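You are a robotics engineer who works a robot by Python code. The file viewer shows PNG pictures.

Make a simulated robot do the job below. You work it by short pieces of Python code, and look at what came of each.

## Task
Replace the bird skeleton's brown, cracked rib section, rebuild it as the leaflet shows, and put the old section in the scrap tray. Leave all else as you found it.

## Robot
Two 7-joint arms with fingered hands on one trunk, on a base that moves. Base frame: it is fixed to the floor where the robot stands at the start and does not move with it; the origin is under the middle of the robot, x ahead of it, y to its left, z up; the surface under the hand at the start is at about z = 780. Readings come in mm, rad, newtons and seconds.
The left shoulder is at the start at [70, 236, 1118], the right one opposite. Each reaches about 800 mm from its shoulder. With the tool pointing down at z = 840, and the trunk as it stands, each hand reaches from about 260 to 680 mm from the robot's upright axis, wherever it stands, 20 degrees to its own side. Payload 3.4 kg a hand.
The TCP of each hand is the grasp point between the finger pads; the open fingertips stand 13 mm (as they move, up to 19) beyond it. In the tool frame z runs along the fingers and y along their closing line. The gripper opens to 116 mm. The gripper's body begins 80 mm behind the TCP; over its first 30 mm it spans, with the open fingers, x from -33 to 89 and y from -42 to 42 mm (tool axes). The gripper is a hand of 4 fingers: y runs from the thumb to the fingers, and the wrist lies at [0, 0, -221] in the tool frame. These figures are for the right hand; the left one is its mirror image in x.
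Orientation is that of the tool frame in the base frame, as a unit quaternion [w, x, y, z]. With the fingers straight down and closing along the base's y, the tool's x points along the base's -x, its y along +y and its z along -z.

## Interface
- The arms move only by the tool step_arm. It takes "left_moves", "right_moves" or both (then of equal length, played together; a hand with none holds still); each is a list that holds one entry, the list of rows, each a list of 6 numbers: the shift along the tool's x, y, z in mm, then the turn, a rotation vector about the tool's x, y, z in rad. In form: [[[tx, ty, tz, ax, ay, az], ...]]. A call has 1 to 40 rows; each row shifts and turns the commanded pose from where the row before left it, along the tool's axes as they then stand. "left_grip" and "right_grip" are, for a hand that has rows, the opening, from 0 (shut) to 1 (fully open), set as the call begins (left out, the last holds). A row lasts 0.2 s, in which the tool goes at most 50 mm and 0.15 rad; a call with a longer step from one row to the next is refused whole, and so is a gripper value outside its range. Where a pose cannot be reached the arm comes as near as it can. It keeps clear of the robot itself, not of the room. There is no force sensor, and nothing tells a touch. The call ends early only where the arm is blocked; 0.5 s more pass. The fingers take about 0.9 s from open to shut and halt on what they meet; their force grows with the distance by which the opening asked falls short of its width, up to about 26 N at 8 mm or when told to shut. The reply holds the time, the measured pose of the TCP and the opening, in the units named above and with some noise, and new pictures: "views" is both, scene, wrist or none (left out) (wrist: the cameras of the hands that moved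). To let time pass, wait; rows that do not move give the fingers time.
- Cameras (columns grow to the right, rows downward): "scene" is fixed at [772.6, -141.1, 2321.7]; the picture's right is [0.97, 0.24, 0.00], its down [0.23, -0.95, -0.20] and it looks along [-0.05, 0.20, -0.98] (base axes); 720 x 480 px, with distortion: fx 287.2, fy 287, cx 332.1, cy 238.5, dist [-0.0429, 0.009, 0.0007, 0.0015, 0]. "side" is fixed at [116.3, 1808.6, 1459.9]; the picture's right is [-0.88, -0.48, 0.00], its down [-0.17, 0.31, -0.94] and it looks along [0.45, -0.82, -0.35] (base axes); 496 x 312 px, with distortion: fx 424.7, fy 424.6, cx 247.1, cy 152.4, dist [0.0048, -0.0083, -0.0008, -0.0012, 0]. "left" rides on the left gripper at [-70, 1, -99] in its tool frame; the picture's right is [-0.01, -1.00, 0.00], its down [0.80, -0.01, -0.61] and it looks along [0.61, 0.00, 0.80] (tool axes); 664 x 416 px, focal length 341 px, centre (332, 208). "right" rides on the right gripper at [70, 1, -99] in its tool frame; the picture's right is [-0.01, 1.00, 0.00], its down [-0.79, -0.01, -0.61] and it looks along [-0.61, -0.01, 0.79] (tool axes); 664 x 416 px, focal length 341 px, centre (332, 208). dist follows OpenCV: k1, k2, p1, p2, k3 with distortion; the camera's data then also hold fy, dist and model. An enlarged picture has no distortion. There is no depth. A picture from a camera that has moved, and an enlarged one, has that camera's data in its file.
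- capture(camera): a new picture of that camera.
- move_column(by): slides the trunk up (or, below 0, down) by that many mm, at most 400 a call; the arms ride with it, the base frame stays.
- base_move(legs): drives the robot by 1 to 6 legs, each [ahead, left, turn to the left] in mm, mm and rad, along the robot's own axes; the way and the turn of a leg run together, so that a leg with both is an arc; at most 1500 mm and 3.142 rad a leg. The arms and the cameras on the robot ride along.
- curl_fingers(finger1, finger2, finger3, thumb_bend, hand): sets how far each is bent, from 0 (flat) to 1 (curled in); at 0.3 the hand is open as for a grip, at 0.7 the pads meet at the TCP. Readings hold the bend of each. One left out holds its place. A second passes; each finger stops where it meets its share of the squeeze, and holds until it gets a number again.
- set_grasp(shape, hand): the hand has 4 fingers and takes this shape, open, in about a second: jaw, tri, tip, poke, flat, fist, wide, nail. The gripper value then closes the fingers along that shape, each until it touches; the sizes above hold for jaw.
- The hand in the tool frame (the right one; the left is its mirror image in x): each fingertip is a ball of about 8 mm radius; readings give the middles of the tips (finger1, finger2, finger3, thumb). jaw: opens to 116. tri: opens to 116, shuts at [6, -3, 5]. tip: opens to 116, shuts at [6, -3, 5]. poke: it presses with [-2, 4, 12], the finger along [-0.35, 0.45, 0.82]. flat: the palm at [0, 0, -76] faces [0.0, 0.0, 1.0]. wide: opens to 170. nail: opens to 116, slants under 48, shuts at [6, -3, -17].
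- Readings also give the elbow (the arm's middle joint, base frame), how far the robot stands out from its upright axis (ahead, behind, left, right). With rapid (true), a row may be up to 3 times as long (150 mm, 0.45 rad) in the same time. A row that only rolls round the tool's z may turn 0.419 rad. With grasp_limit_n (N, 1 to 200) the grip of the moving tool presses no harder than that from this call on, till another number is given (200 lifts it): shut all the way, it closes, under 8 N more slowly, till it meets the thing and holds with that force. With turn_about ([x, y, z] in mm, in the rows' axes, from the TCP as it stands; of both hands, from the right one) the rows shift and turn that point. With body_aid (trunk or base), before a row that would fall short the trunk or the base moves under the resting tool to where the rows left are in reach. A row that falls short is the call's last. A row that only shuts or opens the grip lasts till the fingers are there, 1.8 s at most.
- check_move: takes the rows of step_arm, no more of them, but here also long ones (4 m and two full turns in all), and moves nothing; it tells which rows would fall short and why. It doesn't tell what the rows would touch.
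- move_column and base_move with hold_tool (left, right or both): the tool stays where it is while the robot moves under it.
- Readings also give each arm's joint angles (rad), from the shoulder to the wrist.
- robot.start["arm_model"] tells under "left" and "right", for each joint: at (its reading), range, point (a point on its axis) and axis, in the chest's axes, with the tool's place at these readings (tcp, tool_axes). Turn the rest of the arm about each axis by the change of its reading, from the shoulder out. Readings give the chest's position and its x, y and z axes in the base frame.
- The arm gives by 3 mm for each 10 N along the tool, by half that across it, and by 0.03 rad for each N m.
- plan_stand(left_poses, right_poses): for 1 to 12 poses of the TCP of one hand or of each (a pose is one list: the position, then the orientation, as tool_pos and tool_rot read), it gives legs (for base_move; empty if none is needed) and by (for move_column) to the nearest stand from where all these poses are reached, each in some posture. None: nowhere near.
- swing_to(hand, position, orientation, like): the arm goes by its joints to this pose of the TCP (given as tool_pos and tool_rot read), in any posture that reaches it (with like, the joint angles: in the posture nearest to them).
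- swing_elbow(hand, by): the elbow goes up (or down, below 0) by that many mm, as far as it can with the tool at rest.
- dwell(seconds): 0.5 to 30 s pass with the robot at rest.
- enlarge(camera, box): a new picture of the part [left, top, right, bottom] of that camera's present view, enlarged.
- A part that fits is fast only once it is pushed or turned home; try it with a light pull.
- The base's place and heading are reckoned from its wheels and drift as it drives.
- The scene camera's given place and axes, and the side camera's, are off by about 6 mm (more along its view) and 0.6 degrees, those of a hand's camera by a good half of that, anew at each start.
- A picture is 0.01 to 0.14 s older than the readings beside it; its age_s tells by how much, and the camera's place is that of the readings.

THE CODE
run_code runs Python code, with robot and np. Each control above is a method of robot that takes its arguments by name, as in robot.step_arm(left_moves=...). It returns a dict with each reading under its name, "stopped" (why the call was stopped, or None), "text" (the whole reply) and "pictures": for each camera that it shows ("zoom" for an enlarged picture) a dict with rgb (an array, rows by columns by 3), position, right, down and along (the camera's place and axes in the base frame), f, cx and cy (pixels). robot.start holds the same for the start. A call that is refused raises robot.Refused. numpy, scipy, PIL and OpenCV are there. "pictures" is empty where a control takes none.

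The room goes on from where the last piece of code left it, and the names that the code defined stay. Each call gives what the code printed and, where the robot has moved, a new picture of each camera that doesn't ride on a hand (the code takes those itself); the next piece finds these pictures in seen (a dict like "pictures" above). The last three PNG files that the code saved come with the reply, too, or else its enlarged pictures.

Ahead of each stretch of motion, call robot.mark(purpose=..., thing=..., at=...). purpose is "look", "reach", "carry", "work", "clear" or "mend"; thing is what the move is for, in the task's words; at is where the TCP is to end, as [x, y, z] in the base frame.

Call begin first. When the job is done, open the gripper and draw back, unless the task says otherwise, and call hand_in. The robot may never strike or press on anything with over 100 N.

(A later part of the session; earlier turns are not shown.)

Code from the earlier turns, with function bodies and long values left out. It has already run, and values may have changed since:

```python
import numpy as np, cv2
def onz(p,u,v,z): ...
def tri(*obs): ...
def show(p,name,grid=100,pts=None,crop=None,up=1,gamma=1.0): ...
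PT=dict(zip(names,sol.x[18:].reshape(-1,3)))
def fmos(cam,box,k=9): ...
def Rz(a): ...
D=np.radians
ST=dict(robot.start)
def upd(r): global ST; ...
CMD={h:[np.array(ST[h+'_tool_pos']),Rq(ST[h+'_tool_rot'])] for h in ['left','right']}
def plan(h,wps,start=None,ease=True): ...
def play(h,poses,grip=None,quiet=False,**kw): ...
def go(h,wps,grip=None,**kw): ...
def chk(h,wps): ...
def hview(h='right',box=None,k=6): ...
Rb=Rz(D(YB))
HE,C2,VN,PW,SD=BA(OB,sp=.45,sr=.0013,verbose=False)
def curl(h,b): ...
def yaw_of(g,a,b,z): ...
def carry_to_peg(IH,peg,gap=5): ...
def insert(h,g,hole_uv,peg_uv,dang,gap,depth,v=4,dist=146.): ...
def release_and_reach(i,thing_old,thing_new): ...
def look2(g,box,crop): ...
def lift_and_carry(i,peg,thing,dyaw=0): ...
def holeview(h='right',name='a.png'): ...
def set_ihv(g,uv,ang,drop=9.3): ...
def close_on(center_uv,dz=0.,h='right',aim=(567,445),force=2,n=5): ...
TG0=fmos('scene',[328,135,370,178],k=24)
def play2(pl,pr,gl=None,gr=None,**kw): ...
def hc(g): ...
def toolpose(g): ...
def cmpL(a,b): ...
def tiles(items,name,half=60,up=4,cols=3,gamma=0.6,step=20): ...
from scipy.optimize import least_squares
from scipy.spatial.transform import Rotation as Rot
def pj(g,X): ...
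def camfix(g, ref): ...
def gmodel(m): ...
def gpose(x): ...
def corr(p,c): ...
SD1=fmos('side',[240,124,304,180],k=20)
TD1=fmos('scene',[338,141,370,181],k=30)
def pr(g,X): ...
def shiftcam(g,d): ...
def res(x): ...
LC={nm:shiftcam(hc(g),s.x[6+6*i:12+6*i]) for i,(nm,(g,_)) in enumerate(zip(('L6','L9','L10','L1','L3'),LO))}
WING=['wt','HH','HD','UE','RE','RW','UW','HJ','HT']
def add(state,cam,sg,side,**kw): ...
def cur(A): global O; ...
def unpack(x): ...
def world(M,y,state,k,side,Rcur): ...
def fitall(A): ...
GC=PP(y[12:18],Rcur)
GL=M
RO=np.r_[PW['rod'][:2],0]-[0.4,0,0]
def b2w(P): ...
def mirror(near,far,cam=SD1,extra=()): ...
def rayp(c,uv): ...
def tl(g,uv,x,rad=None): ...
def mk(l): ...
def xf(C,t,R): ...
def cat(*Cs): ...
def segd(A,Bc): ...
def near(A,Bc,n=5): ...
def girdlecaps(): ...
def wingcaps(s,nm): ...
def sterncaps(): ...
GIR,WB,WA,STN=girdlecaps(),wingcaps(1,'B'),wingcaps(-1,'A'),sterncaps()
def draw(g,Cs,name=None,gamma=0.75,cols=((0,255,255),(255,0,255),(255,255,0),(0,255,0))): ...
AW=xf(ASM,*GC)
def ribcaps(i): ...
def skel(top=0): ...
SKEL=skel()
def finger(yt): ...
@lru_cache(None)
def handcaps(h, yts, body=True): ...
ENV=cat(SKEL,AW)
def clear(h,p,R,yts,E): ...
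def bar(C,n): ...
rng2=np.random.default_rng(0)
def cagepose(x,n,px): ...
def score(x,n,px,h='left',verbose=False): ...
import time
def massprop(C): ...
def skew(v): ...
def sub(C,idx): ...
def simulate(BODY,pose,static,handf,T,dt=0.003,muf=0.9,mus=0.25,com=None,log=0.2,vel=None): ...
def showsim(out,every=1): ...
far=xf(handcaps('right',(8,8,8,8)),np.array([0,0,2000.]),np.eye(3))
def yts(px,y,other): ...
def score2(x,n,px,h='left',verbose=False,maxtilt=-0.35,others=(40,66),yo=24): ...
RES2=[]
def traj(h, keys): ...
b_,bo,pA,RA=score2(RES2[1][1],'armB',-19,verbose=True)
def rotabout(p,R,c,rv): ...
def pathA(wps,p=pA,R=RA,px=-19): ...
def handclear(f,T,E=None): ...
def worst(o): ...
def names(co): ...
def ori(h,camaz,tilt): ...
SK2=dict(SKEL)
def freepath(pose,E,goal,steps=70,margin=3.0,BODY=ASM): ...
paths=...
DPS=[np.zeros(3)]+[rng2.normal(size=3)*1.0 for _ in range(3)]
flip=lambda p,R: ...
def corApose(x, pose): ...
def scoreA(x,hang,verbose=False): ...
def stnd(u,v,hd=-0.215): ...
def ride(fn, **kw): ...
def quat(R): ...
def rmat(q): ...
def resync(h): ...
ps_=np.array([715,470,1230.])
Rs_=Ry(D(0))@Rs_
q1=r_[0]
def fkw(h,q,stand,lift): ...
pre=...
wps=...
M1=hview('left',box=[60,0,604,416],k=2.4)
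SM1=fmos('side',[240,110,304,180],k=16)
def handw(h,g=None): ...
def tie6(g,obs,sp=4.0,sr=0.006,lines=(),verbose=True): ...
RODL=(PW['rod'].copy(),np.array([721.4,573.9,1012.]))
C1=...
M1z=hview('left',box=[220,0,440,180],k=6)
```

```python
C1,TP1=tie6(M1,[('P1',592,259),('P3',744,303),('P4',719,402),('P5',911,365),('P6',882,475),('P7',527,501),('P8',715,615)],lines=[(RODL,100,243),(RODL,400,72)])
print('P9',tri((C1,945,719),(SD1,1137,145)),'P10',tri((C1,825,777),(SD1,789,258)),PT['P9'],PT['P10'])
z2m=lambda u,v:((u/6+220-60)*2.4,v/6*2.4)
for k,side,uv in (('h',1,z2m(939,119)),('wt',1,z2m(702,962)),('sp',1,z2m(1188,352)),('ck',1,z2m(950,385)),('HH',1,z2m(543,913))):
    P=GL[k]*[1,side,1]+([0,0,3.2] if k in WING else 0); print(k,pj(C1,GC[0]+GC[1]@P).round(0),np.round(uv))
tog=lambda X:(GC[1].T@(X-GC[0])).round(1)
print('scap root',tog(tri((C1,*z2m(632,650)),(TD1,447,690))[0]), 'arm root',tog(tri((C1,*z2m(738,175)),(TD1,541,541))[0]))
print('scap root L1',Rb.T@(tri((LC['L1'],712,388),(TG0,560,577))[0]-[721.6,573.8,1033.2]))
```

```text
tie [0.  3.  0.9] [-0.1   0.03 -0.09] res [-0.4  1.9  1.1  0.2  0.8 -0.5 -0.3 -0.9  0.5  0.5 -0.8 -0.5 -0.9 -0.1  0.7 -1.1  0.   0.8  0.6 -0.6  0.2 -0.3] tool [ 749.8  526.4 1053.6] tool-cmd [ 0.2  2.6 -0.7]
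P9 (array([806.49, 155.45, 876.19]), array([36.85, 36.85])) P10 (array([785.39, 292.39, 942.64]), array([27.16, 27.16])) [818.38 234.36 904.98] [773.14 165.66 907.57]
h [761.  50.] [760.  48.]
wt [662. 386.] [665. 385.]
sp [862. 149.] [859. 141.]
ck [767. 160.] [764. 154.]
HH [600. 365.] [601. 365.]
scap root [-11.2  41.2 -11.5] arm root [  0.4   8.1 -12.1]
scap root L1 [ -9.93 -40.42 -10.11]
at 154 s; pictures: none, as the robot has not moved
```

```python
def girdlecaps():
    l=[((0,0,-7),(0,0,-13),7.8,'hub')]
    for s,nm in ((1,'B'),(-1,'A')):
        f=lambda P:np.array(P,float)*[1,s,1]
        l+=[(f((0.2,7.5,-11.3)),f((-11.8,43,-11.8)),3.1,'arm'+nm),(f((-12,44,-12.5)),f((-14,58,-21)),3,'link'+nm),(f((-14,60.1,-20)),f((-14,60.1,-20.1)),6.3,'seat'+nm),(f((-14,60.1,-17)),f((-14,60.1,1)),2.6,'peg'+nm),
            (f(GL['cs']),f(GL['ck']),3.3,'cor'+nm),(f(GL['ck']),f((-79,2,-30)),2.4,'fl'+nm),(f((-10.5,41,-11)),f(GL['sk']),2.7,'scap'+nm),(f(GL['sk']),f(GL['st']),2.3,'hook'+nm)]
    l+=[((-80,0,-30),(-80,0,-30.1),6.3,'seatS'),((-80,0,-27),(-80,0,-9),2.6,'pegS')]
    return mk(l)
GIR=girdlecaps(); ASM=cat(GIR,xf(WB,np.array([0,0,3.2]),np.eye(3)),WA,STN); AW=xf(ASM,*GC); ENV=cat(SKEL,AW)
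x=RES2[1][1].copy(); sc=score2(x,'armB',-19,others=(66,),yo=22)
for it in range(900):
    x2=x+rng2.normal(size=6)*[.06,.06,.06,.05,1,1.5]*rng2.choice([1,.3,.1]); s2=score2(x2,'armB',-19,others=(66,),yo=22)
    if s2>sc: sc,x=s2,x2
b_,bo,pB,RB=score2(x,'armB',-19,verbose=True,others=(66,),yo=22)
print(sc,x[3:].round(1),pB.round(1),pA.round(1),np.degrees(Rot.from_matrix(RB@RA.T).as_rotvec()).round(1))
for y_ in (22,15,9,6): print(y_,near(xf(handcaps('left',yts(-19,y_,66)),pB,RB),ENV,5))
def pathA(wps,p=pA,R=RA,px=-19,yc=7):
    c=p+R@[px,0,-8]; k=[(0,p,R,yts(px,22,66)),(0.1,p,R,yts(px,22,66)),(0.7,p,R,yts(px,yc,66))]; t=0.7
    for d,yaw,dt in wps:
        t+=dt; q,Q=rotabout(p,R,c,[0,0,np.radians(yaw)]); k.append((t,q+np.array(d,float),Q,yts(px,yc,66)))
    return traj('left',k),t
for nm in ('p1','p2'):
    for dp in DPS:
        f,T=pathA(paths[nm],p=pB+dp,R=RB,yc=8); o=simulate(ASM,GC,SK2,f,T+0.2,mus=0.4,muf=0.7,log=0.15)
        print(nm,dp.round(1),[(k,float(v)) for k,v in worst(o)],'end',o[-1][2][2].round(2),'minup',round(min(x[2][2,2] for x in o),2))
```

```text
1.587910462286163 [  0.6  -3.2 -12.8] [722.  514.3 985.9] [720.8 514.1 985.7] [-1.1  0.6  2. ]
22 [('mid-x+y', 'humB', 1.9), ('mid-x+y', 'rib0-1', 2.4), ('mid-x+y', 'rib0-2', 2.4), ('tip-x+y', 'rib0-1', 2.6), ('tip-x+y', 'rib0-2', 2.6)]
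15 [('mid-x+y', 'rib0-1', 1.6), ('mid-x+y', 'rib0-2', 1.6), ('tip-x+y', 'rib2-1', 1.8), ('tip-x+y', 'rib2-2', 2.4), ('tip-x-y', 'corB', 2.9)]
9 [('tip-x-y', 'corB', 1.6), ('tip-x+y', 'rib2-1', 2.2), ('mid-x+y', 'rib0-1', 2.3), ('mid-x+y', 'rib0-2', 2.8), ('mid-x+y', 'scapB', 3.5)]
6 [('tip-x-y', 'armB', 0.4), ('mid-x+y', 'scapB', 1.1), ('tip-x-y', 'corB', 1.7), ('tip-x+y', 'scapB', 2.5), ('mid-x+y', 'rib0-1', 3.0)]
p1 [0. 0. 0.] [('hookB/rib0-1', 0.49), ('hookA/rib1+0', 0.48), ('armA/sp2', 0.32)] end [0.63 0.67 0.39] minup 0.33
p1 [ 0.4 -0.5 -0.4] [('hookA/rib1+0', 1.68), ('fingA/femur', 0.75), ('hookB/rib0-1', 0.49)] end [0.61 0.67 0.42] minup 0.3
p1 [ 1.8  0.8 -1.9] [('hookA/rib1+0', 26.47), ('fingA/femur', 13.58), ('handA/pelvis', 13.46)] end [0.6  0.68 0.42] minup 0.23
p1 [-0.5  1.1  0.3] [('hookB/rib0-1', 0.49), ('armA/sp2', 0.32), ('hookA/rib2+0', 0.15)] end [0.62 0.65 0.43] minup 0.33
p2 [0. 0. 0.] [('hookA/rib1+0', 26.5), ('fingA/femur', 17.6), ('hookA/rib1+1', 13.74)] end [0.6  0.67 0.43] minup 0.26
p2 [ 0.4 -0.5 -0.4] [('hookA/rib1+0', 27.73), ('fingA/femur', 17.81), ('handA/pelvis', 16.78)] end [0.6  0.67 0.43] minup 0.23
p2 [ 1.8  0.8 -1.9] [('hookA/rib1+0', 18.7), ('fingA/femur', 11.5), ('hookA/rib1+1', 10.44)] end [0.6  0.68 0.42] minup 0.18
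p2 [-0.5  1.1  0.3] [('hookA/rib1+0', 0.81), ('hookB/rib0-1', 0.49), ('fingA/femur', 0.36)] end [0.64 0.64 0.41] minup 0.29
at 154 s; pictures: none, as the robot has not moved
```

```python
def pathB(z,p,R,yc=8):
    # z: 3 waypoints x (dy,dz,rx,ry,rz) at dx=7,17,34
    c=p+R@[-19,0,-8]; k=[(0,p,R,yts(-19,12,66)),(0.2,p,R,yts(-19,yc,66))]; t=0.2
    for dx,w,dt in zip((7,17,34),z,(0.4,0.45,0.6)):
        t+=dt; q,Q=rotabout(p,R,c,np.radians(w[2:])); k.append((t,q+[dx,w[0],w[1]],Q,yts(-19,yc,66)))
    return traj('left',k),t
DPS=[np.array(v,float) for v in ([0,0,0],[1.5,0.8,-1.5],[-1.2,1,0.5],[0.5,-1,-0.5],[-1,-1,-1.5],[1,0,1.5])]
def evalz(z,cut=1e9):
    tot=0; ws=[]
    for dp in DPS:
        f,T=pathB(z,pB+dp,RB); o=simulate(ASM,GC,SK2,f,T,dt=0.005,mus=0.4,muf=0.7,log=0.1); w=worst(o)[0][1]; ws.append(round(float(w),1)); tot+=np.log(max(w,0.6)/0.6)
        if tot>cut: break
    return tot,ws
z=np.array([[1,8,0,0,0],[1,16,0,0,0],[-4.5,27,0,0,0.]]); t0=time.time(); best,ws=evalz(z); print(best,ws,time.time()-t0)
while time.time()-t0<200:
    dz=np.cumsum(rng2.normal(size=(3,5))*[1,1.5,3,3,3],axis=0)*rng2.choice([1,.5]); b2,w2=evalz(z+dz,best)
    if b2<best: best,ws,z=b2,w2,z+dz; print(round(best,2),ws,z.round(1).tolist())
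    if best<0.05: break
ZB=z.copy()
```

```text
3.267930504314932 [0.9, 9.9, 0.4, 0.5, 0.5, 0.5] 5.166968107223511
0.42 [0.4, 0.7, 0.8, 0.4, 0.4, 0.5] [[1.7, 10.2, 3.2, -0.7, 2.7], [0.3, 16.6, 5.0, -2.2, -0.1], [-3.9, 23.5, 5.1, -2.2, -1.7]]
0.0 [0.4, 0.5, 0.5, 0.4, 0.4, 0.4] [[1.3, 10.4, 1.2, -3.4, 2.5], [0.1, 16.1, 5.9, -5.8, 0.0], [-5.0, 22.3, 6.2, -5.5, -2.9]]
at 154 s; pictures: none, as the robot has not moved
```

```python
offL=TP1[0]-M1['cp']
robot.mark(purpose='mend',thing='fallen shoulder piece: ring its arm with two fingers',at=[float(v) for v in pB])
curl('left',[0.605,0.3,0.3,0.605])
go('left',[(pB-RB[:,2]*22-offL,RB,14)])
M2=hview('left',box=[160,0,504,300],k=4); SM2=fmos('side',[240,110,304,180],k=16)
c2=shiftcam(hc(M2),np.r_[C1['position']-hc(M1)['position'],0,0,0])
draw(c2,[SKEL,AW],'a.png'); show(M2,'b.png',gamma=0.75); draw(SM2,[xf(handw('left'),C1['position']-hc(M1)['position'],np.eye(3))],'c.png')
```

```text
155.0 [[-19.2, 45.9, 10.0], [19.0, 66.2, 5.1], [18.6, -66.0, 4.4], [-19.2, -34.3, 9.3]] [0.44, 0.3, 0.3, 0.6] 63.8
left t 156.6 pos [ 731.8  515.5 1006.2] off [ 1.42  0.29 -0.35] rot(mrad) [ 0.86  3.92 -2.3 ] gap 46.9 q [1.536, 0.503, -1.812, 1.189, -1.082, 1.461, 0.801]
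at 157 s; pictures: scene, side, a.png, b.png, c.png
```

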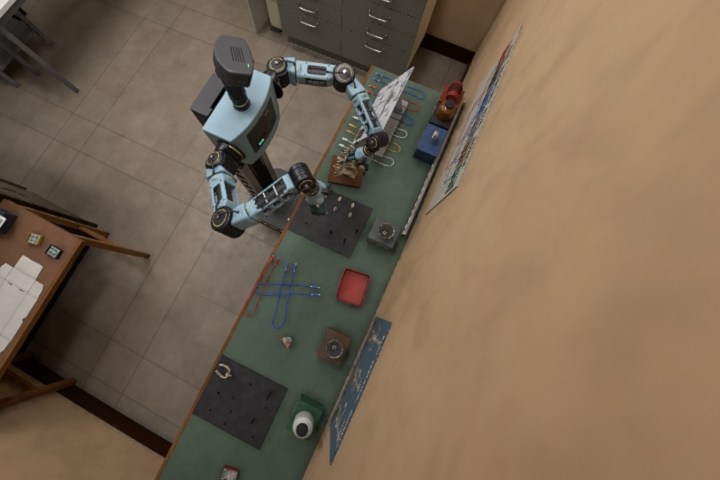

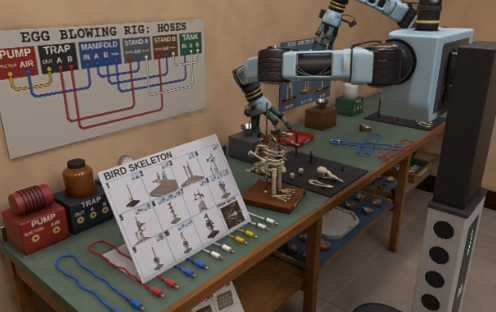

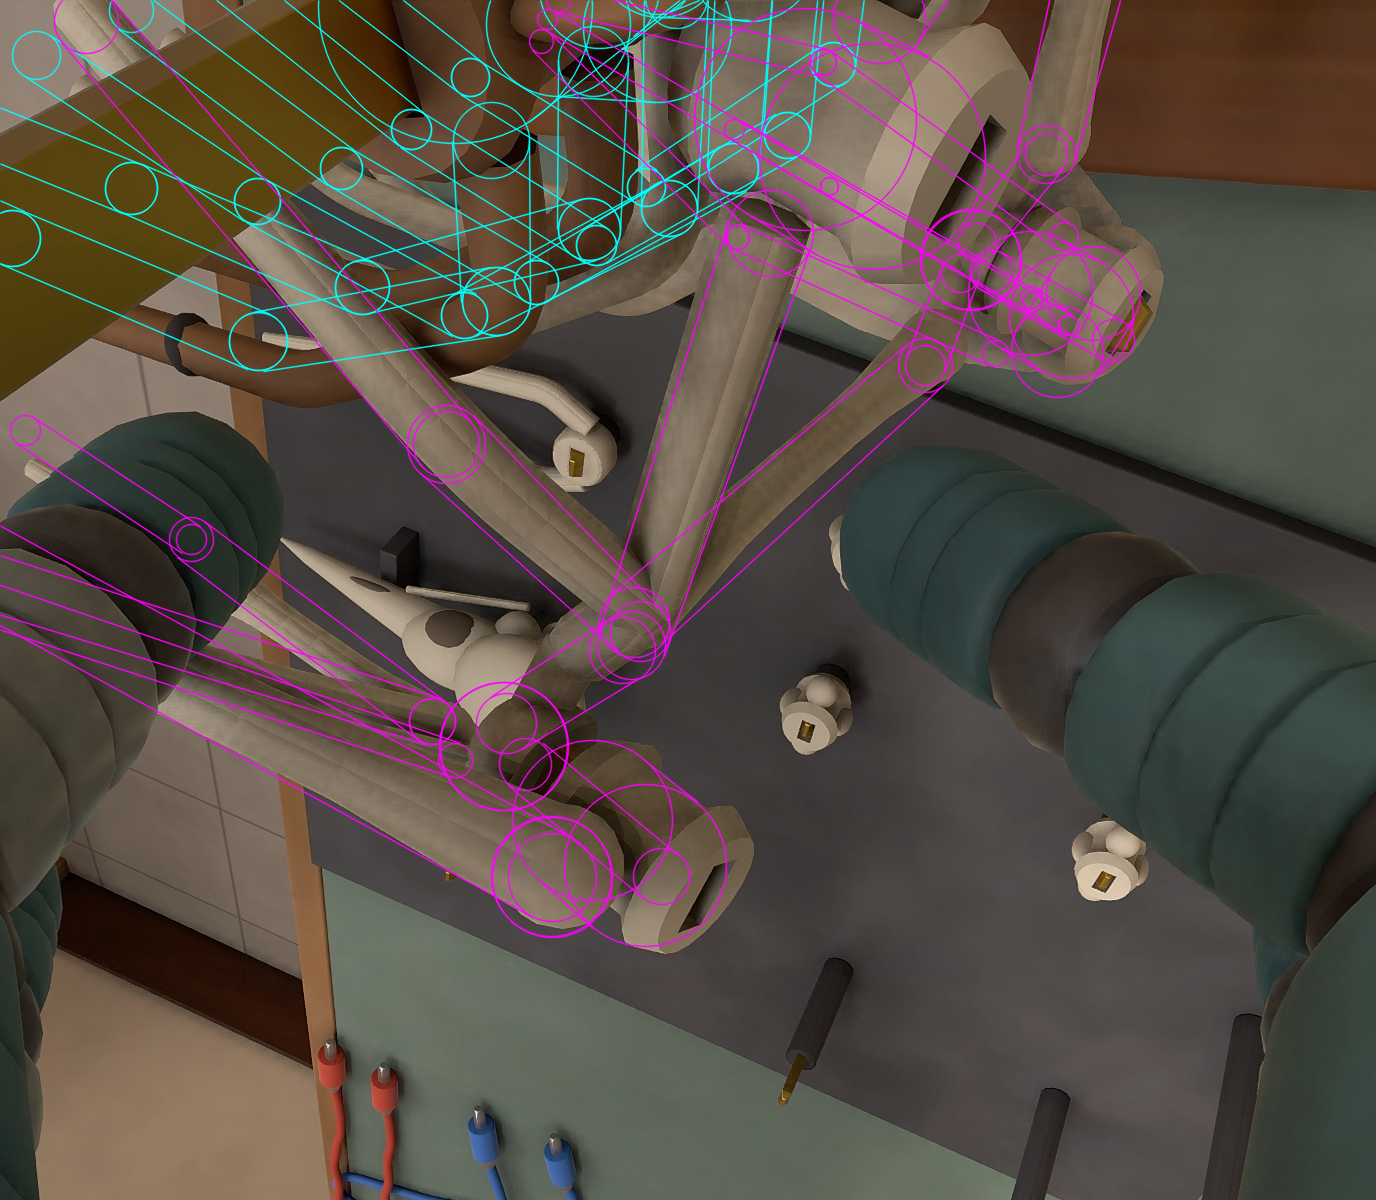

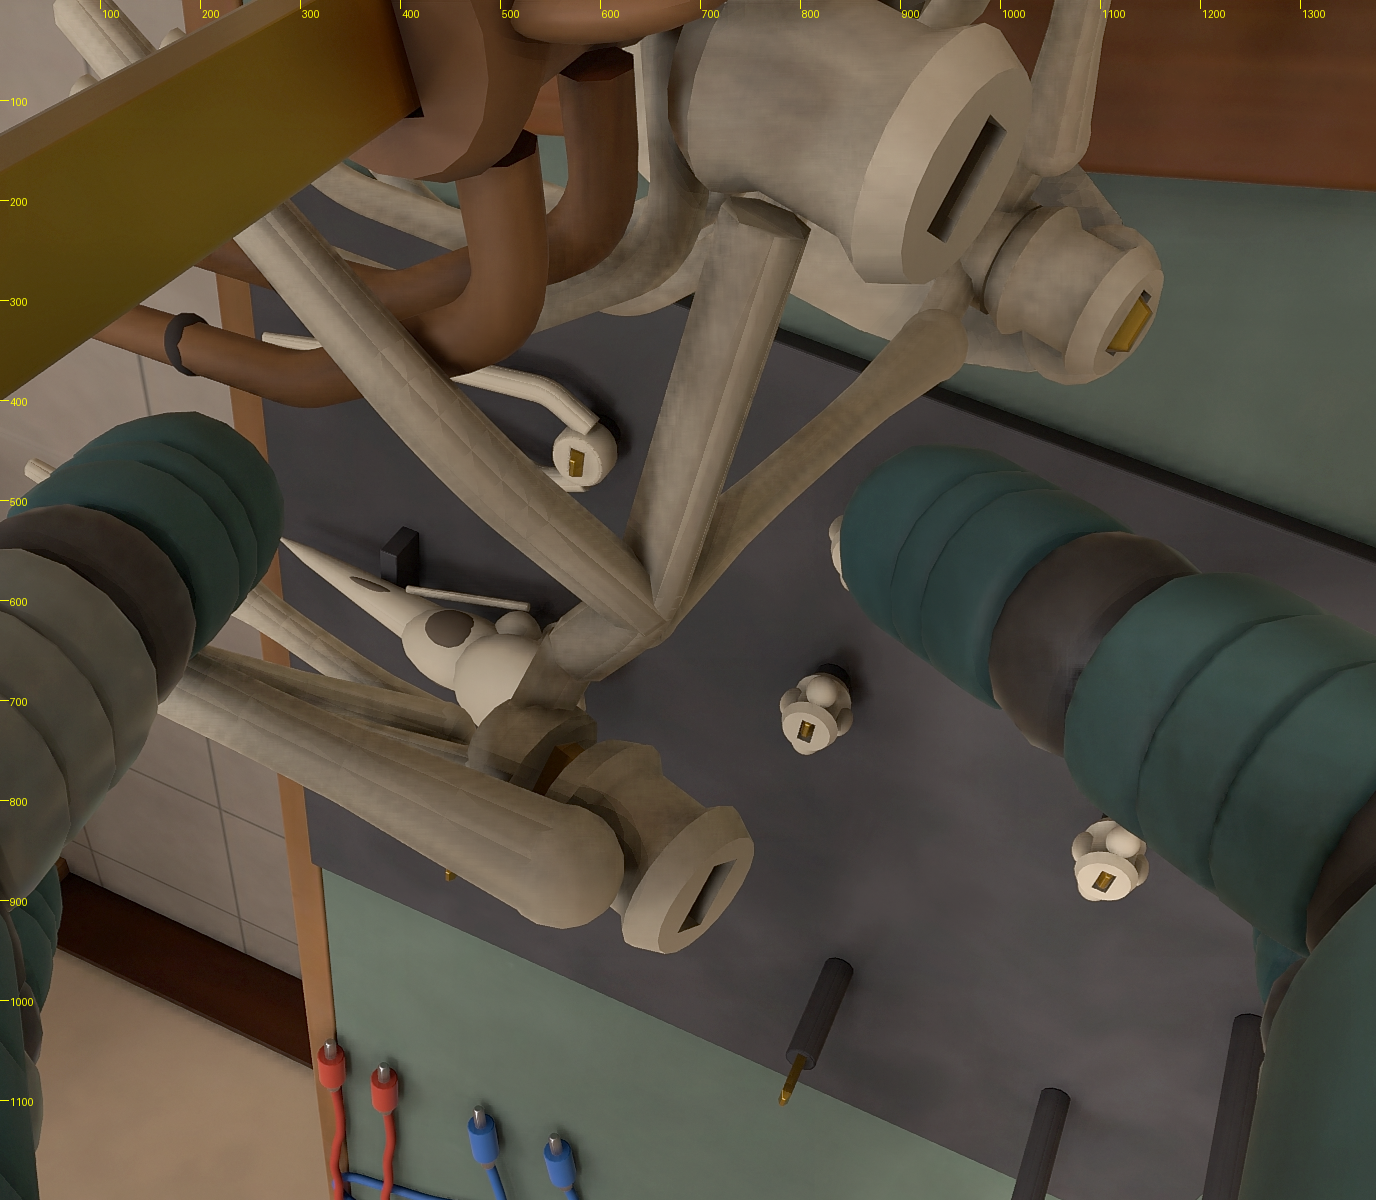

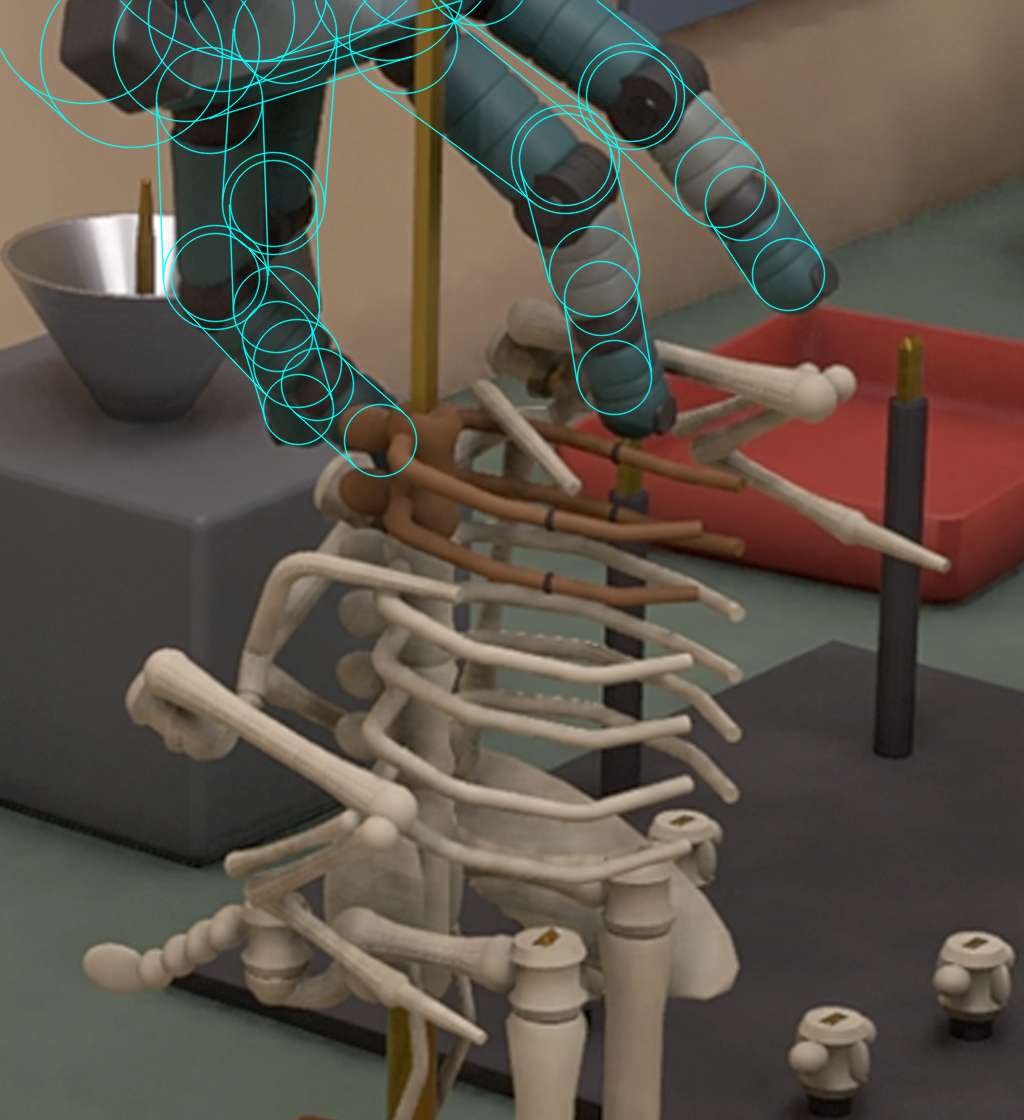

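```python
print(ST['left_fingertips'],ST['left_bend'])
gp=lambda k,side=1,dz=0:GC[0]+GC[1]@(GL[k]*[1,side,1]+[0,0,dz])
C2_,TP2=tie6(M2,[('P1',576,464),('P4',806,732),('P6',1104,881),('P8',783,1103),(gp('h'),966,180),(gp('sp'),1137,327),(gp('wt',1,3.2),706,898)])
print('target',pB-RB[:,2]*22,np.degrees(Rot.from_matrix(TP2[1]@RB.T).as_rotvec()))
for f in ST['left_fingertips']:
    w=TP2[0]+TP2[1]@f; print(w.round(1),near(mk([(w,w+[0,0,.01],8,'t')]),ENV,3))
for uv in [(250,335),(335,385),(470,335),(510,300),(495,160)]:
    print((Rb.T@(onz(C2_,*uv,1003.5)-RO)).round(1),end=' ')
print(tl(M2,(175,520),-19,107),tl(M2,(75,640),-19,125),tl(M2,(935,545),-19,98),tl(M2,(1105,645),-19,113))
```

```text
[[-18.7, 39.0, 11.2], [19.0, 66.2, 5.1], [18.6, -66.0, 4.4], [-18.7, -23.1, 3.3]] [0.48, 0.3, 0.3, 0.6]
tie [-0.6  1.2  0.8] [-0.09  0.09 -0.17] res [-1.2  1.3  0.4 -1.1  0.5  0.2 -0.3 -0.4  0.5 -0.8  0.5  1.3 -0.7 -0.5 -0.1  0.3  0.5 -0.5  0.5 -0.5] tool [ 730.6  516.1 1006.4] tool-cmd [ 0.2  0.9 -0.1]
target [ 730.54  517.78 1005.87] [-0.11  0.2  -0.25]
[ 690.   534.8 1008.3] [('t', 'humB', 0.5), ('t', 'rib0-2', 6.3), ('t', 'rib0-1', 7.3)]
[ 667.9  500.  1030.8] [('t', 'radB', 18.5), ('t', 'ulnaB', 20.5), ('t', 'humB', 21.9)]
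[789.8 493.6 979.9] [('t', 'whubB', 50.2), ('t', 'pegB', 53.8), ('t', 'corB', 56.7)]
[750.2 532.8 991.3] [('t', 'armB', 9.4), ('t', 'hub', 14.4), ('t', 'scapB', 15.2)]
[ -24.7  -24.7 1003.5] [ -18.   -28.  1003.5] [  -4.9  -22.5 1003.5] [  -1.1  -19.6 1003.5] [  -0.4  -10.5 1003.5] (array([-19. ,  37.8,   6.5]), np.float64(8.6)) (array([-19. ,  39.1, -12.8]), np.float64(8.6)) (array([-19. , -22.6,   3. ]), np.float64(7.7)) (array([-19. , -32.1, -12.5]), np.float64(7.9))
at 157 s; pictures: none, as the robot has not moved
```

```python
offL=TP2[0]-M2['cp']
play('left',[(pB-RB[:,2]*22-offL,RB)],grasp_limit_n=200)
print(ST['left_fingertips'],ST['left_bend'])
curl('left',[0.605,0.3,0.3,0.605])
M3=hview('left',box=[160,0,504,300],k=4); SM3=fmos('side',[240,110,304,180],k=16)
show(M3,'b.png',gamma=0.75); show(SM3,'c.png',gamma=0.75)
```

```text
left t 157.4 pos [ 731.1  517.3 1006. ] off [0.74 0.4  0.02] rot(mrad) [-0.13  2.38 -0.51] gap 39.8 q [1.536, 0.51, -1.812, 1.194, -1.084, 1.459, 0.801]
[[-18.7, 31.8, 9.3], [19.0, 66.2, 5.1], [18.6, -66.0, 4.4], [-18.7, -23.1, 3.3]] [0.53, 0.3, 0.3, 0.6]
158.4 [[-19.1, 20.9, 3.0], [19.0, 66.2, 5.1], [18.6, -66.0, 4.4], [-18.7, -23.1, 3.3]] [0.61, 0.3, 0.3, 0.6] 29.2
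at 158 s; pictures: scene, side, b.png, c.png
```

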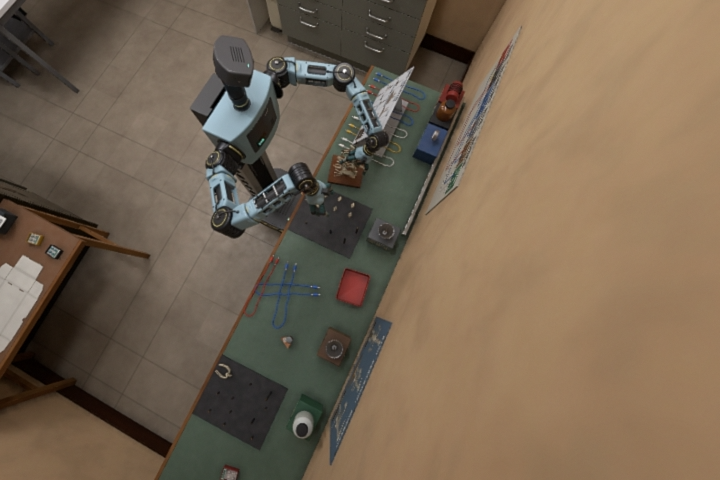

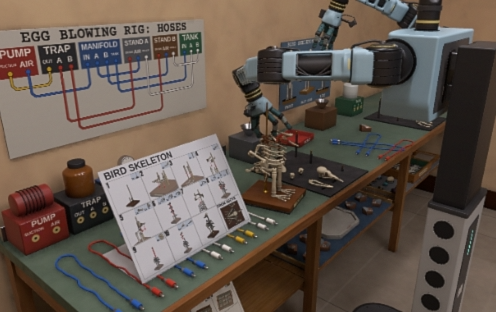

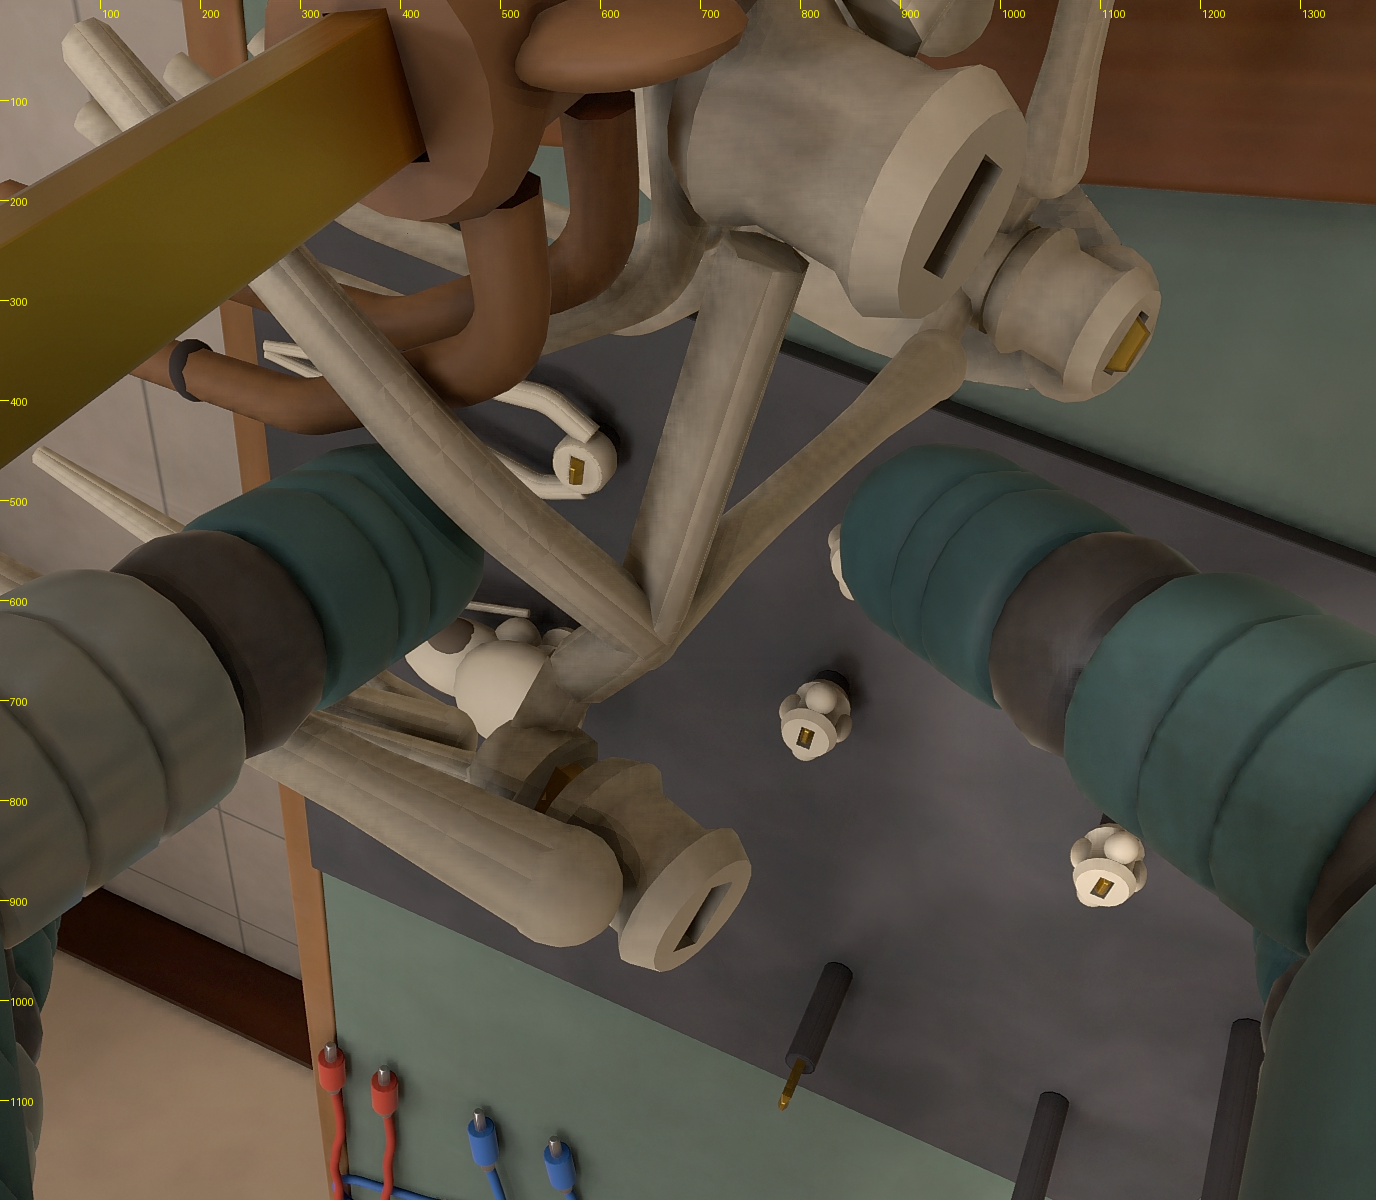

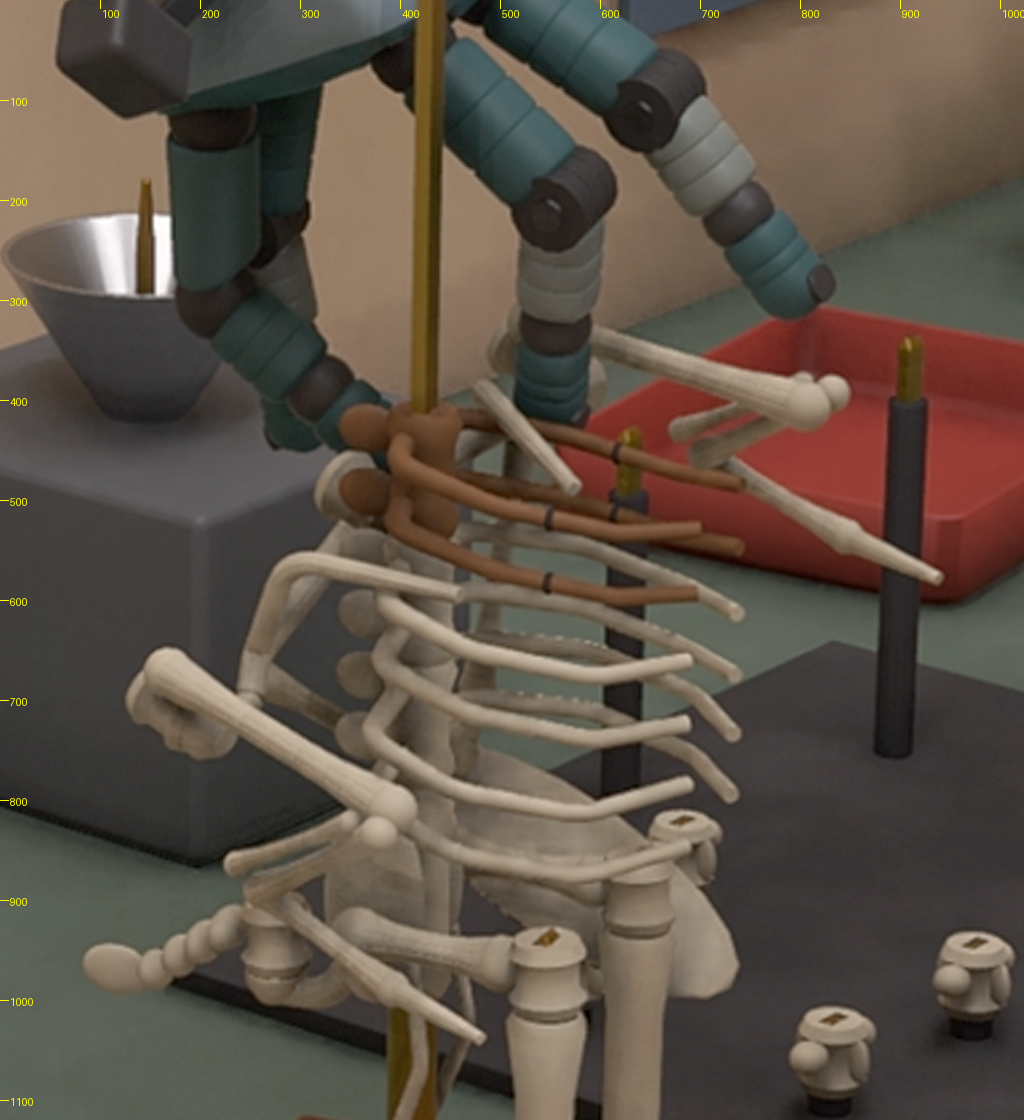

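```python
C3_,TP3=tie6(M3,[('P1',576,471),('P4',805,738),('P6',1102,888),('P8',783,1107),(gp('h'),962,217),(gp('sp'),1133,345)])
print('target',pB-RB[:,2]*22)
tb=lambda X:(Rb.T@(X-RO)).round(1)
ck_=tri((C3_,190,369),(SM3,616,452)); print('crack',tb(ck_[0]),ck_[1])
zc=ck_[0][2]
for uv,dz in [((250,392),0.2),((320,405),0.5),((410,378),1.5),((500,345),3.5),((505,210),5)]: print(tb(onz(C3_,*uv,zc+dz)),end=' ')
pts=[onz(C3_,*uv,zc+dz) for uv,dz in [((190,369),0),((320,405),0.5),((500,345),3.5),((505,210),5)]]
RIB0=mk([(pts[i],pts[i+1],2.4,f'real{i}') for i in range(3)])
for sh in ([0,0,0],[0,-1,0],[0.5,-1,0.5]):
    print(sh)
    for y_ in (21,15,8): print('  ',y_,near(xf(handcaps('left',(66,66,y_,y_)),pB+sh,RB),cat(RIB0,AW),4))
```

```text
tie [0.1 1.4 0.6] [-0.07  0.13 -0.2 ] res [-1.1  1.5  0.6 -1.   0.5 -0.1 -0.7 -0.4  0.2 -1.2  0.3  1.3  0.   0.4  0.4 -0.4  0.8 -0.6] tool [ 730.7  518.2 1006.1] tool-cmd [0.4 1.3 0.1]
target [ 730.54  517.78 1005.87]
crack [ -33.6  -27.3 1000.8] [0.56 0.56]
[ -28.5  -29.  1001. ] [ -21.5  -29.1 1001.3] [ -11.4  -25.  1002.3] [  -1.6  -20.4 1004.3] [   1.6  -10.4 1005.8] [0, 0, 0]
   21 [('tip-x+y', 'real0', -2.2), ('tip-x+y', 'real1', -1.7), ('mid-x+y', 'real0', -0.4), ('mid-x+y', 'real1', -0.0)]
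   15 [('tip-x+y', 'real1', -2.3), ('tip-x+y', 'real0', -2.3), ('mid-x+y', 'real0', -2.3), ('mid-x+y', 'real1', -2.3)]
   8 [('mid-x+y', 'real1', -2.3), ('mid-x+y', 'real0', -1.9), ('tip-x+y', 'real1', 0.3), ('tip-x+y', 'real0', 0.5)]
[0, -1, 0]
   21 [('tip-x+y', 'real0', -1.2), ('tip-x+y', 'real1', -0.8), ('mid-x+y', 'real0', 0.2), ('mid-x+y', 'real1', 0.5)]
   15 [('mid-x+y', 'real0', -1.5), ('mid-x+y', 'real1', -1.5), ('tip-x+y', 'real1', -1.3), ('tip-x+y', 'real0', -1.3)]
   8 [('mid-x+y', 'real1', -1.4), ('mid-x+y', 'real0', -1.2), ('tip-x-y', 'corB', 0.5), ('tip-x+y', 'real1', 1.2)]
[0.5, -1, 0.5]
   21 [('tip-x+y', 'real0', -1.1), ('tip-x+y', 'real1', -0.9), ('mid-x+y', 'real0', 0.6), ('mid-x+y', 'real1', 0.8)]
   15 [('tip-x+y', 'real0', -1.2), ('tip-x+y', 'real1', -1.2), ('mid-x+y', 'real1', -1.2), ('mid-x+y', 'real0', -1.2)]
   8 [('mid-x+y', 'real1', -1.1), ('mid-x+y', 'real0', -0.7), ('tip-x-y', 'corB', 0.5), ('tip-x+y', 'real1', 1.3)]
at 158 s; pictures: none, as the robot has not moved
```

```python
def ribcaps(i,yaw=0):
    z=1001.2-14.1*i; w=[26.5,28,35,38,40,39][i]; y1=[19.5,20,22,24,26,24][i]; y3=[20,21.5,27,29,30,29][i]; l=[]; Q=Rz(D(yaw))
    for s in (1,-1):
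        pts=[Q@np.array(p,float) for p in [(2,6*s,z+5),(-2,y1*s,z+3.3),(-24,w*s,z+0.3),(-47,y3*s,z-(0.3 if i<2 else 1.5)),(-67,(13.5 if i==0 else 14.3)*s,z)]]
        l+=[(pts[k],pts[k+1],2.35,f'rib{i}{"+" if s>0 else "-"}{k}') for k in range(4)]
    l+=[(Q@[8,0,z+5],Q@[14,0,z+5],4,f'sp{i}')]
    return l
def skel(top=0,yaw=0):
    l=[((0,0,1010-28.3*(top//2)),(0,0,1126),3.2,'rod'),((0,0,915),(0,0,1004-28.3*(top//2)),8,'spine')]
    for i in range(top,6): l+=ribcaps(i,yaw if i<2 else 0)
    l+=[((5,0,890),(5,0,910),12,'pelvis'),((0,0,805),(0,0,885),5,'post'),((30,0,882),(30,0,888),8,'tailhub'),((38,0,890),(72,0,875),5,'tail'),((10,0,880),(30,0,874),4,'taillink')]
    for s in (1,-1): l+=[((0,14*s,901),(-35,26*s,900),4.5,'femur'),((-42,26.3*s,810),(-42,26.3*s,903),7.2,'leg'),((-50,26*s,808),(-98,26*s,808),3,'toe')]
    return xf(mk(l),RO,Rb)
SKEL=skel(0,4.5); ENV=cat(SKEL,AW); print(near(AW,SKEL,8))
draw(C3_,[SKEL],'a.png'); draw(SM3,[SKEL],'b.png')
sc=score2(x,'armB',-19,others=(66,),yo=22); print(sc)
for it in range(1200):
    x2=x+rng2.normal(size=6)*[.06,.06,.06,.05,1,1.5]*rng2.choice([1,.3,.1]); s2=score2(x2,'armB',-19,others=(66,),yo=22)
    if s2>sc: sc,x=s2,x2
b_,bo,pC,RC=score2(x,'armB',-19,verbose=True,others=(66,),yo=22)
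print(sc,x[3:].round(1),pC.round(1),pB.round(1),np.degrees(Rot.from_matrix(RC@RB.T).as_rotvec()).round(1))
for y_ in (22,15,9,6): print(y_,near(xf(handcaps('left',yts(-19,y_,66)),pC,RC),ENV,5))
```

```text
[('plate', 'leg', -0.4), ('armA', 'sp2', 0.5), ('hookB', 'rib0-1', 0.7), ('hookA', 'rib1+1', 1.2), ('hub', 'sp2', 1.8), ('hookA', 'rib2+1', 2.0), ('hookA', 'rib2+0', 2.0), ('scapB', 'rib0-1', 2.8)]
-1.776437857199579
0.6498141288571722 [  0.6  -2.  -11.1] [724.5 513.4 987.6] [722.  514.3 985.9] [-1.3  1.3  3. ]
22 [('tip-x+y', 'rib0-2', 0.7), ('tip-x+y', 'rib0-1', 0.7), ('mid-x+y', 'humB', 0.7), ('tip-x+y', 'rib1-1', 1.6), ('tip-x+y', 'rib1-2', 1.6)]
15 [('mid-x+y', 'rib0-1', 0.7), ('mid-x+y', 'rib0-2', 0.7), ('tip-x+y', 'rib0-2', 0.7), ('tip-x+y', 'rib0-1', 0.7), ('tip-x+y', 'rib1-1', 2.3)]
9 [('mid-x+y', 'rib0-1', 0.6), ('tip-x-y', 'corB', 0.9), ('mid-x+y', 'rib0-2', 1.1), ('mid-x+y', 'scapB', 2.2), ('tip-x+y', 'rib0-1', 2.5)]
6 [('mid-x+y', 'scapB', -0.2), ('tip-x-y', 'armB', 0.4), ('tip-x+y', 'scapB', 0.6), ('tip-x-y', 'corB', 0.9), ('mid-x+y', 'rib0-1', 1.3)]
at 158 s; pictures: a.png, b.png
```

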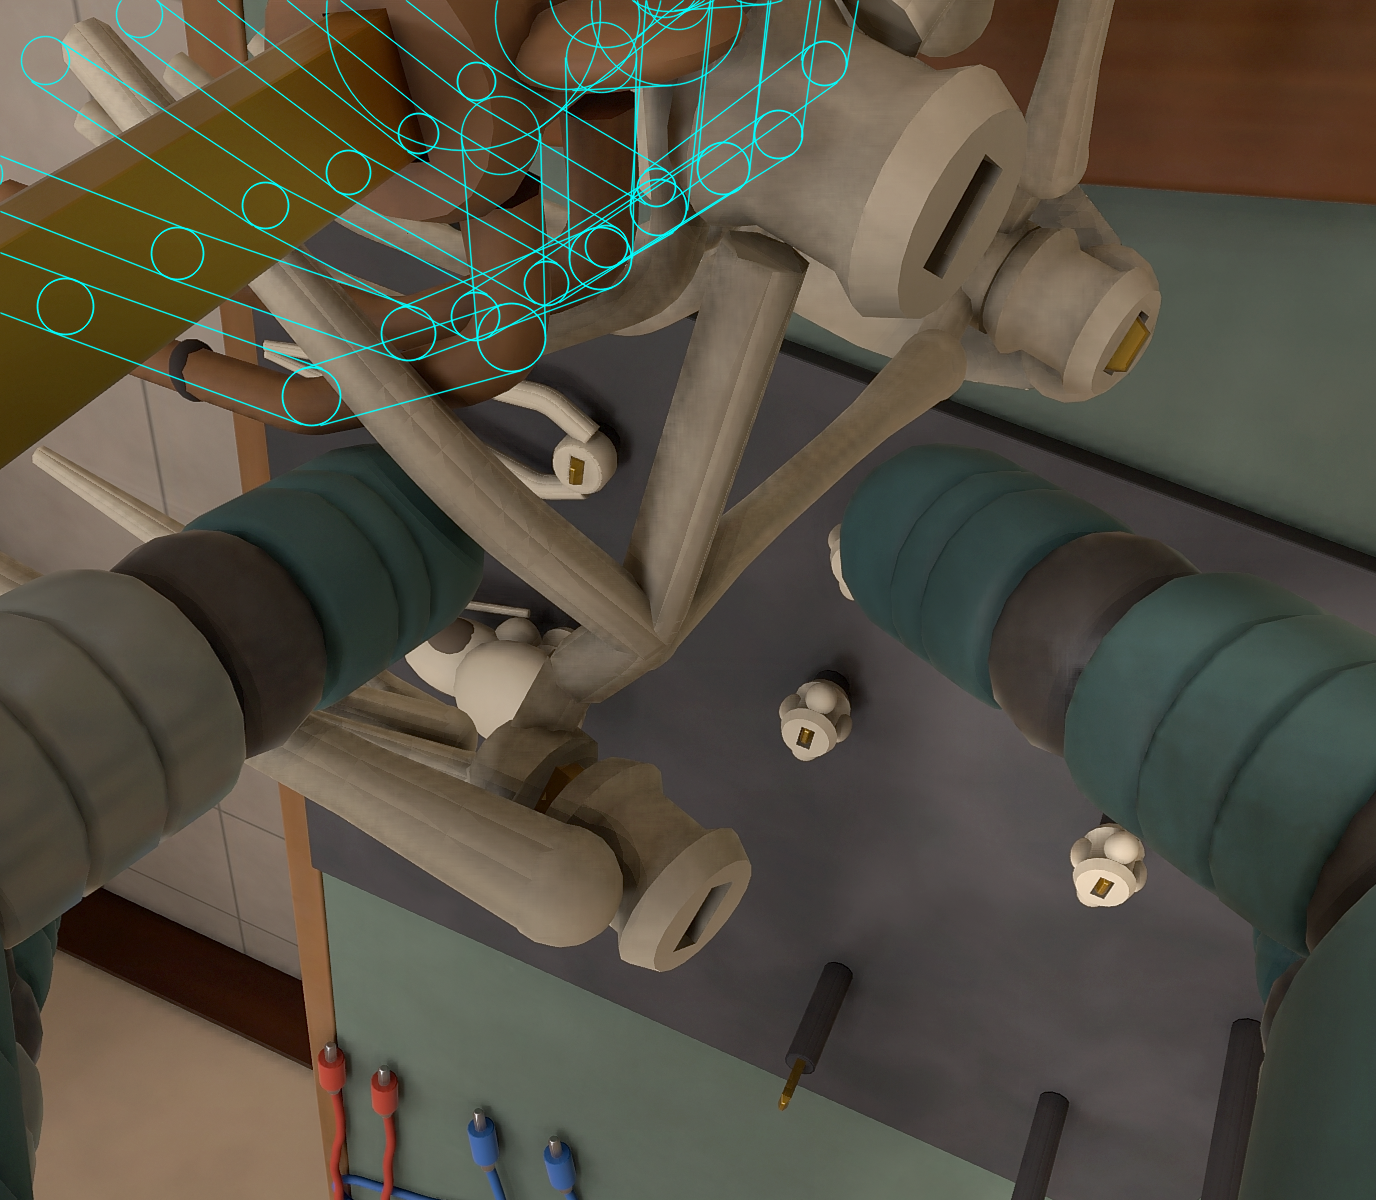

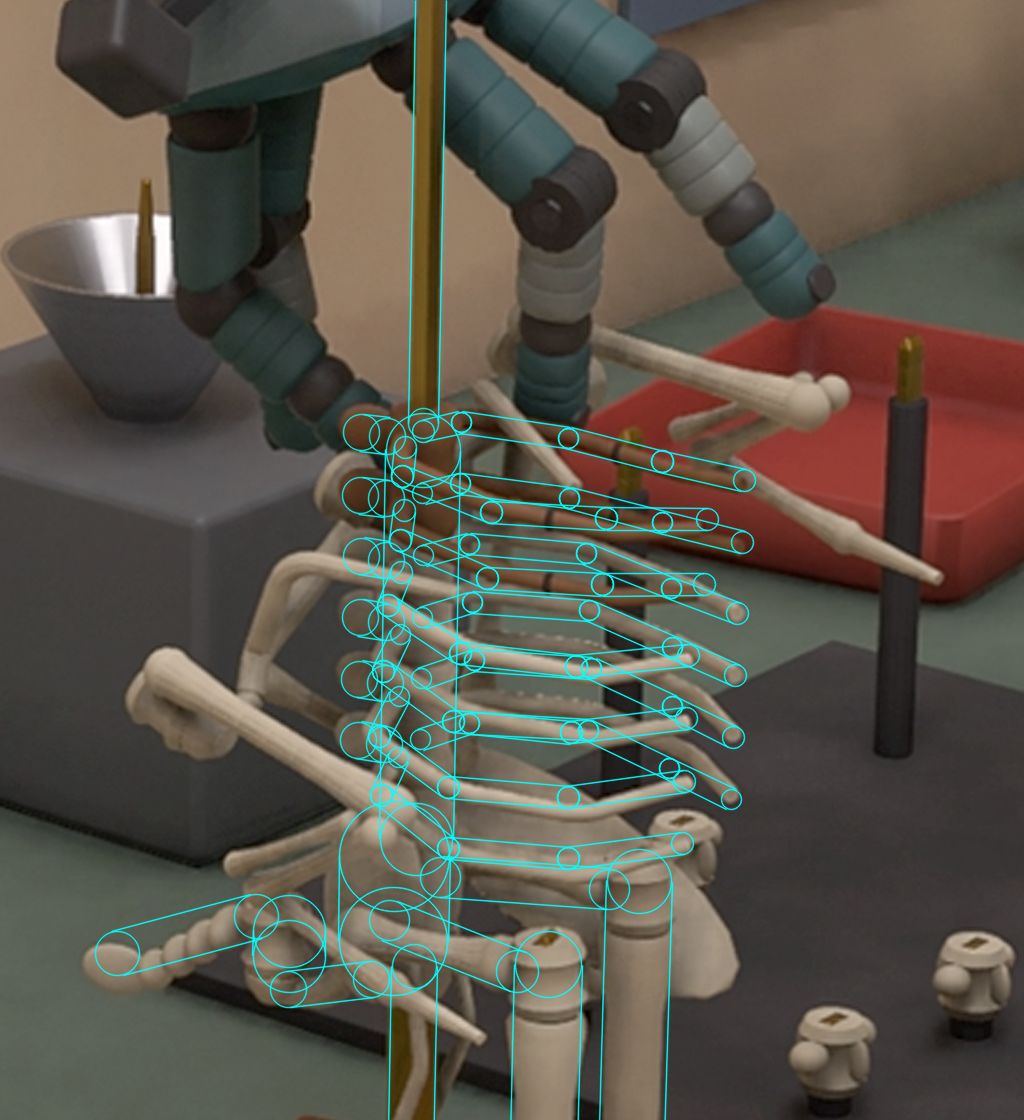

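```python
SK2=dict(SKEL); SK2['r']=SKEL['r'].copy()
for nm,dr in (('rib0-1',0.7),('sp2',0.5),('rib2+0',1.5),('rib2+1',1.5)): SK2['r'][SK2['n'].index(nm)]+=dr
for i,nm in enumerate(SK2['n']):
    if nm=='leg': SK2['r'][i]=6.8
o=simulate(ASM,GC,SK2,lambda t:far,1.0,mus=0.4,log=0.5); showsim(o)
pB,RB=pC,RC
z=ZB.copy(); z[:,1]-=1.5; t0=time.time(); best,ws=evalz(z); print(best,ws)
while time.time()-t0<200 and best>0.05:
    dz=np.cumsum(rng2.normal(size=(3,5))*[1,1.5,3,3,3],axis=0)*rng2.choice([1,.5]); b2,w2=evalz(z+dz,best)
    if b2<best: best,ws,z=b2,w2,z+dz; print(round(best,2),ws,z.round(1).tolist())
ZB=z.copy(); f,T=pathB(z,pB,RB); print(handclear(f,T))
```

```text
0.0 [749. 560. 989.] up(g) [0.82 0.47 0.33] yawZ -12 
0.5 [748. 559. 987.] up(g) [0.82 0.49 0.28] yawZ -14 hookB/rib0-1:0.48 armA/sp2:0.09 hookA/rib2+0:0.08 hookA/rib2+1:0.05 plate/leg:0.06
0.32449604557449724 [0.6, 0.8, 0.6, 0.6, 0.6, 0.6]
0.31 [0.6, 0.8, 0.6, 0.6, 0.6, 0.6] [[3.9, 8.6, 2.2, 0.0, 6.7], [2.3, 12.1, 7.6, -4.4, 0.5], [-1.9, 18.8, 11.2, -5.7, -3.4]]
(0.5, 'rib0-1', 'mid-x+y')
at 158 s; pictures: none, as the robot has not moved
```

```python
ZB=(ZB+np.array([[1.3,8.9,1.2,-3.4,2.5],[0.1,14.6,5.9,-5.8,0],[-5,20.8,6.2,-5.5,-2.9]]))/2; print(evalz(ZB))
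offL=TP3[0]-M3['cp']
go('left',[(pC-RC[:,2]*17-offL,RC,6,3),(pC-offL,RC,6)])
M4=hview('left',box=[160,0,504,300],k=4); SM4=fmos('side',[240,110,304,180],k=16)
print(ST['left_fingertips'])
show(M4,'b.png',gamma=0.75); show(SM4,'c.png',gamma=0.75)
```

```text
(np.float64(0.32449604557449724), [0.6, 0.8, 0.6, 0.6, 0.6, 0.6])
left t 160.0 pos [724.1 511.5 987.5] off [-0.01 -0.58 -0.  ] rot(mrad) [-2.9  -3.18 -2.19] gap 29.4 q [1.508, 0.518, -1.838, 1.21, -1.056, 1.388, 0.822]
[[-19.0, 22.4, 3.9], [19.0, 66.2, 5.1], [18.6, -66.0, 4.4], [-18.7, -23.1, 3.3]]
at 160 s; pictures: scene, side, b.png, c.png
```

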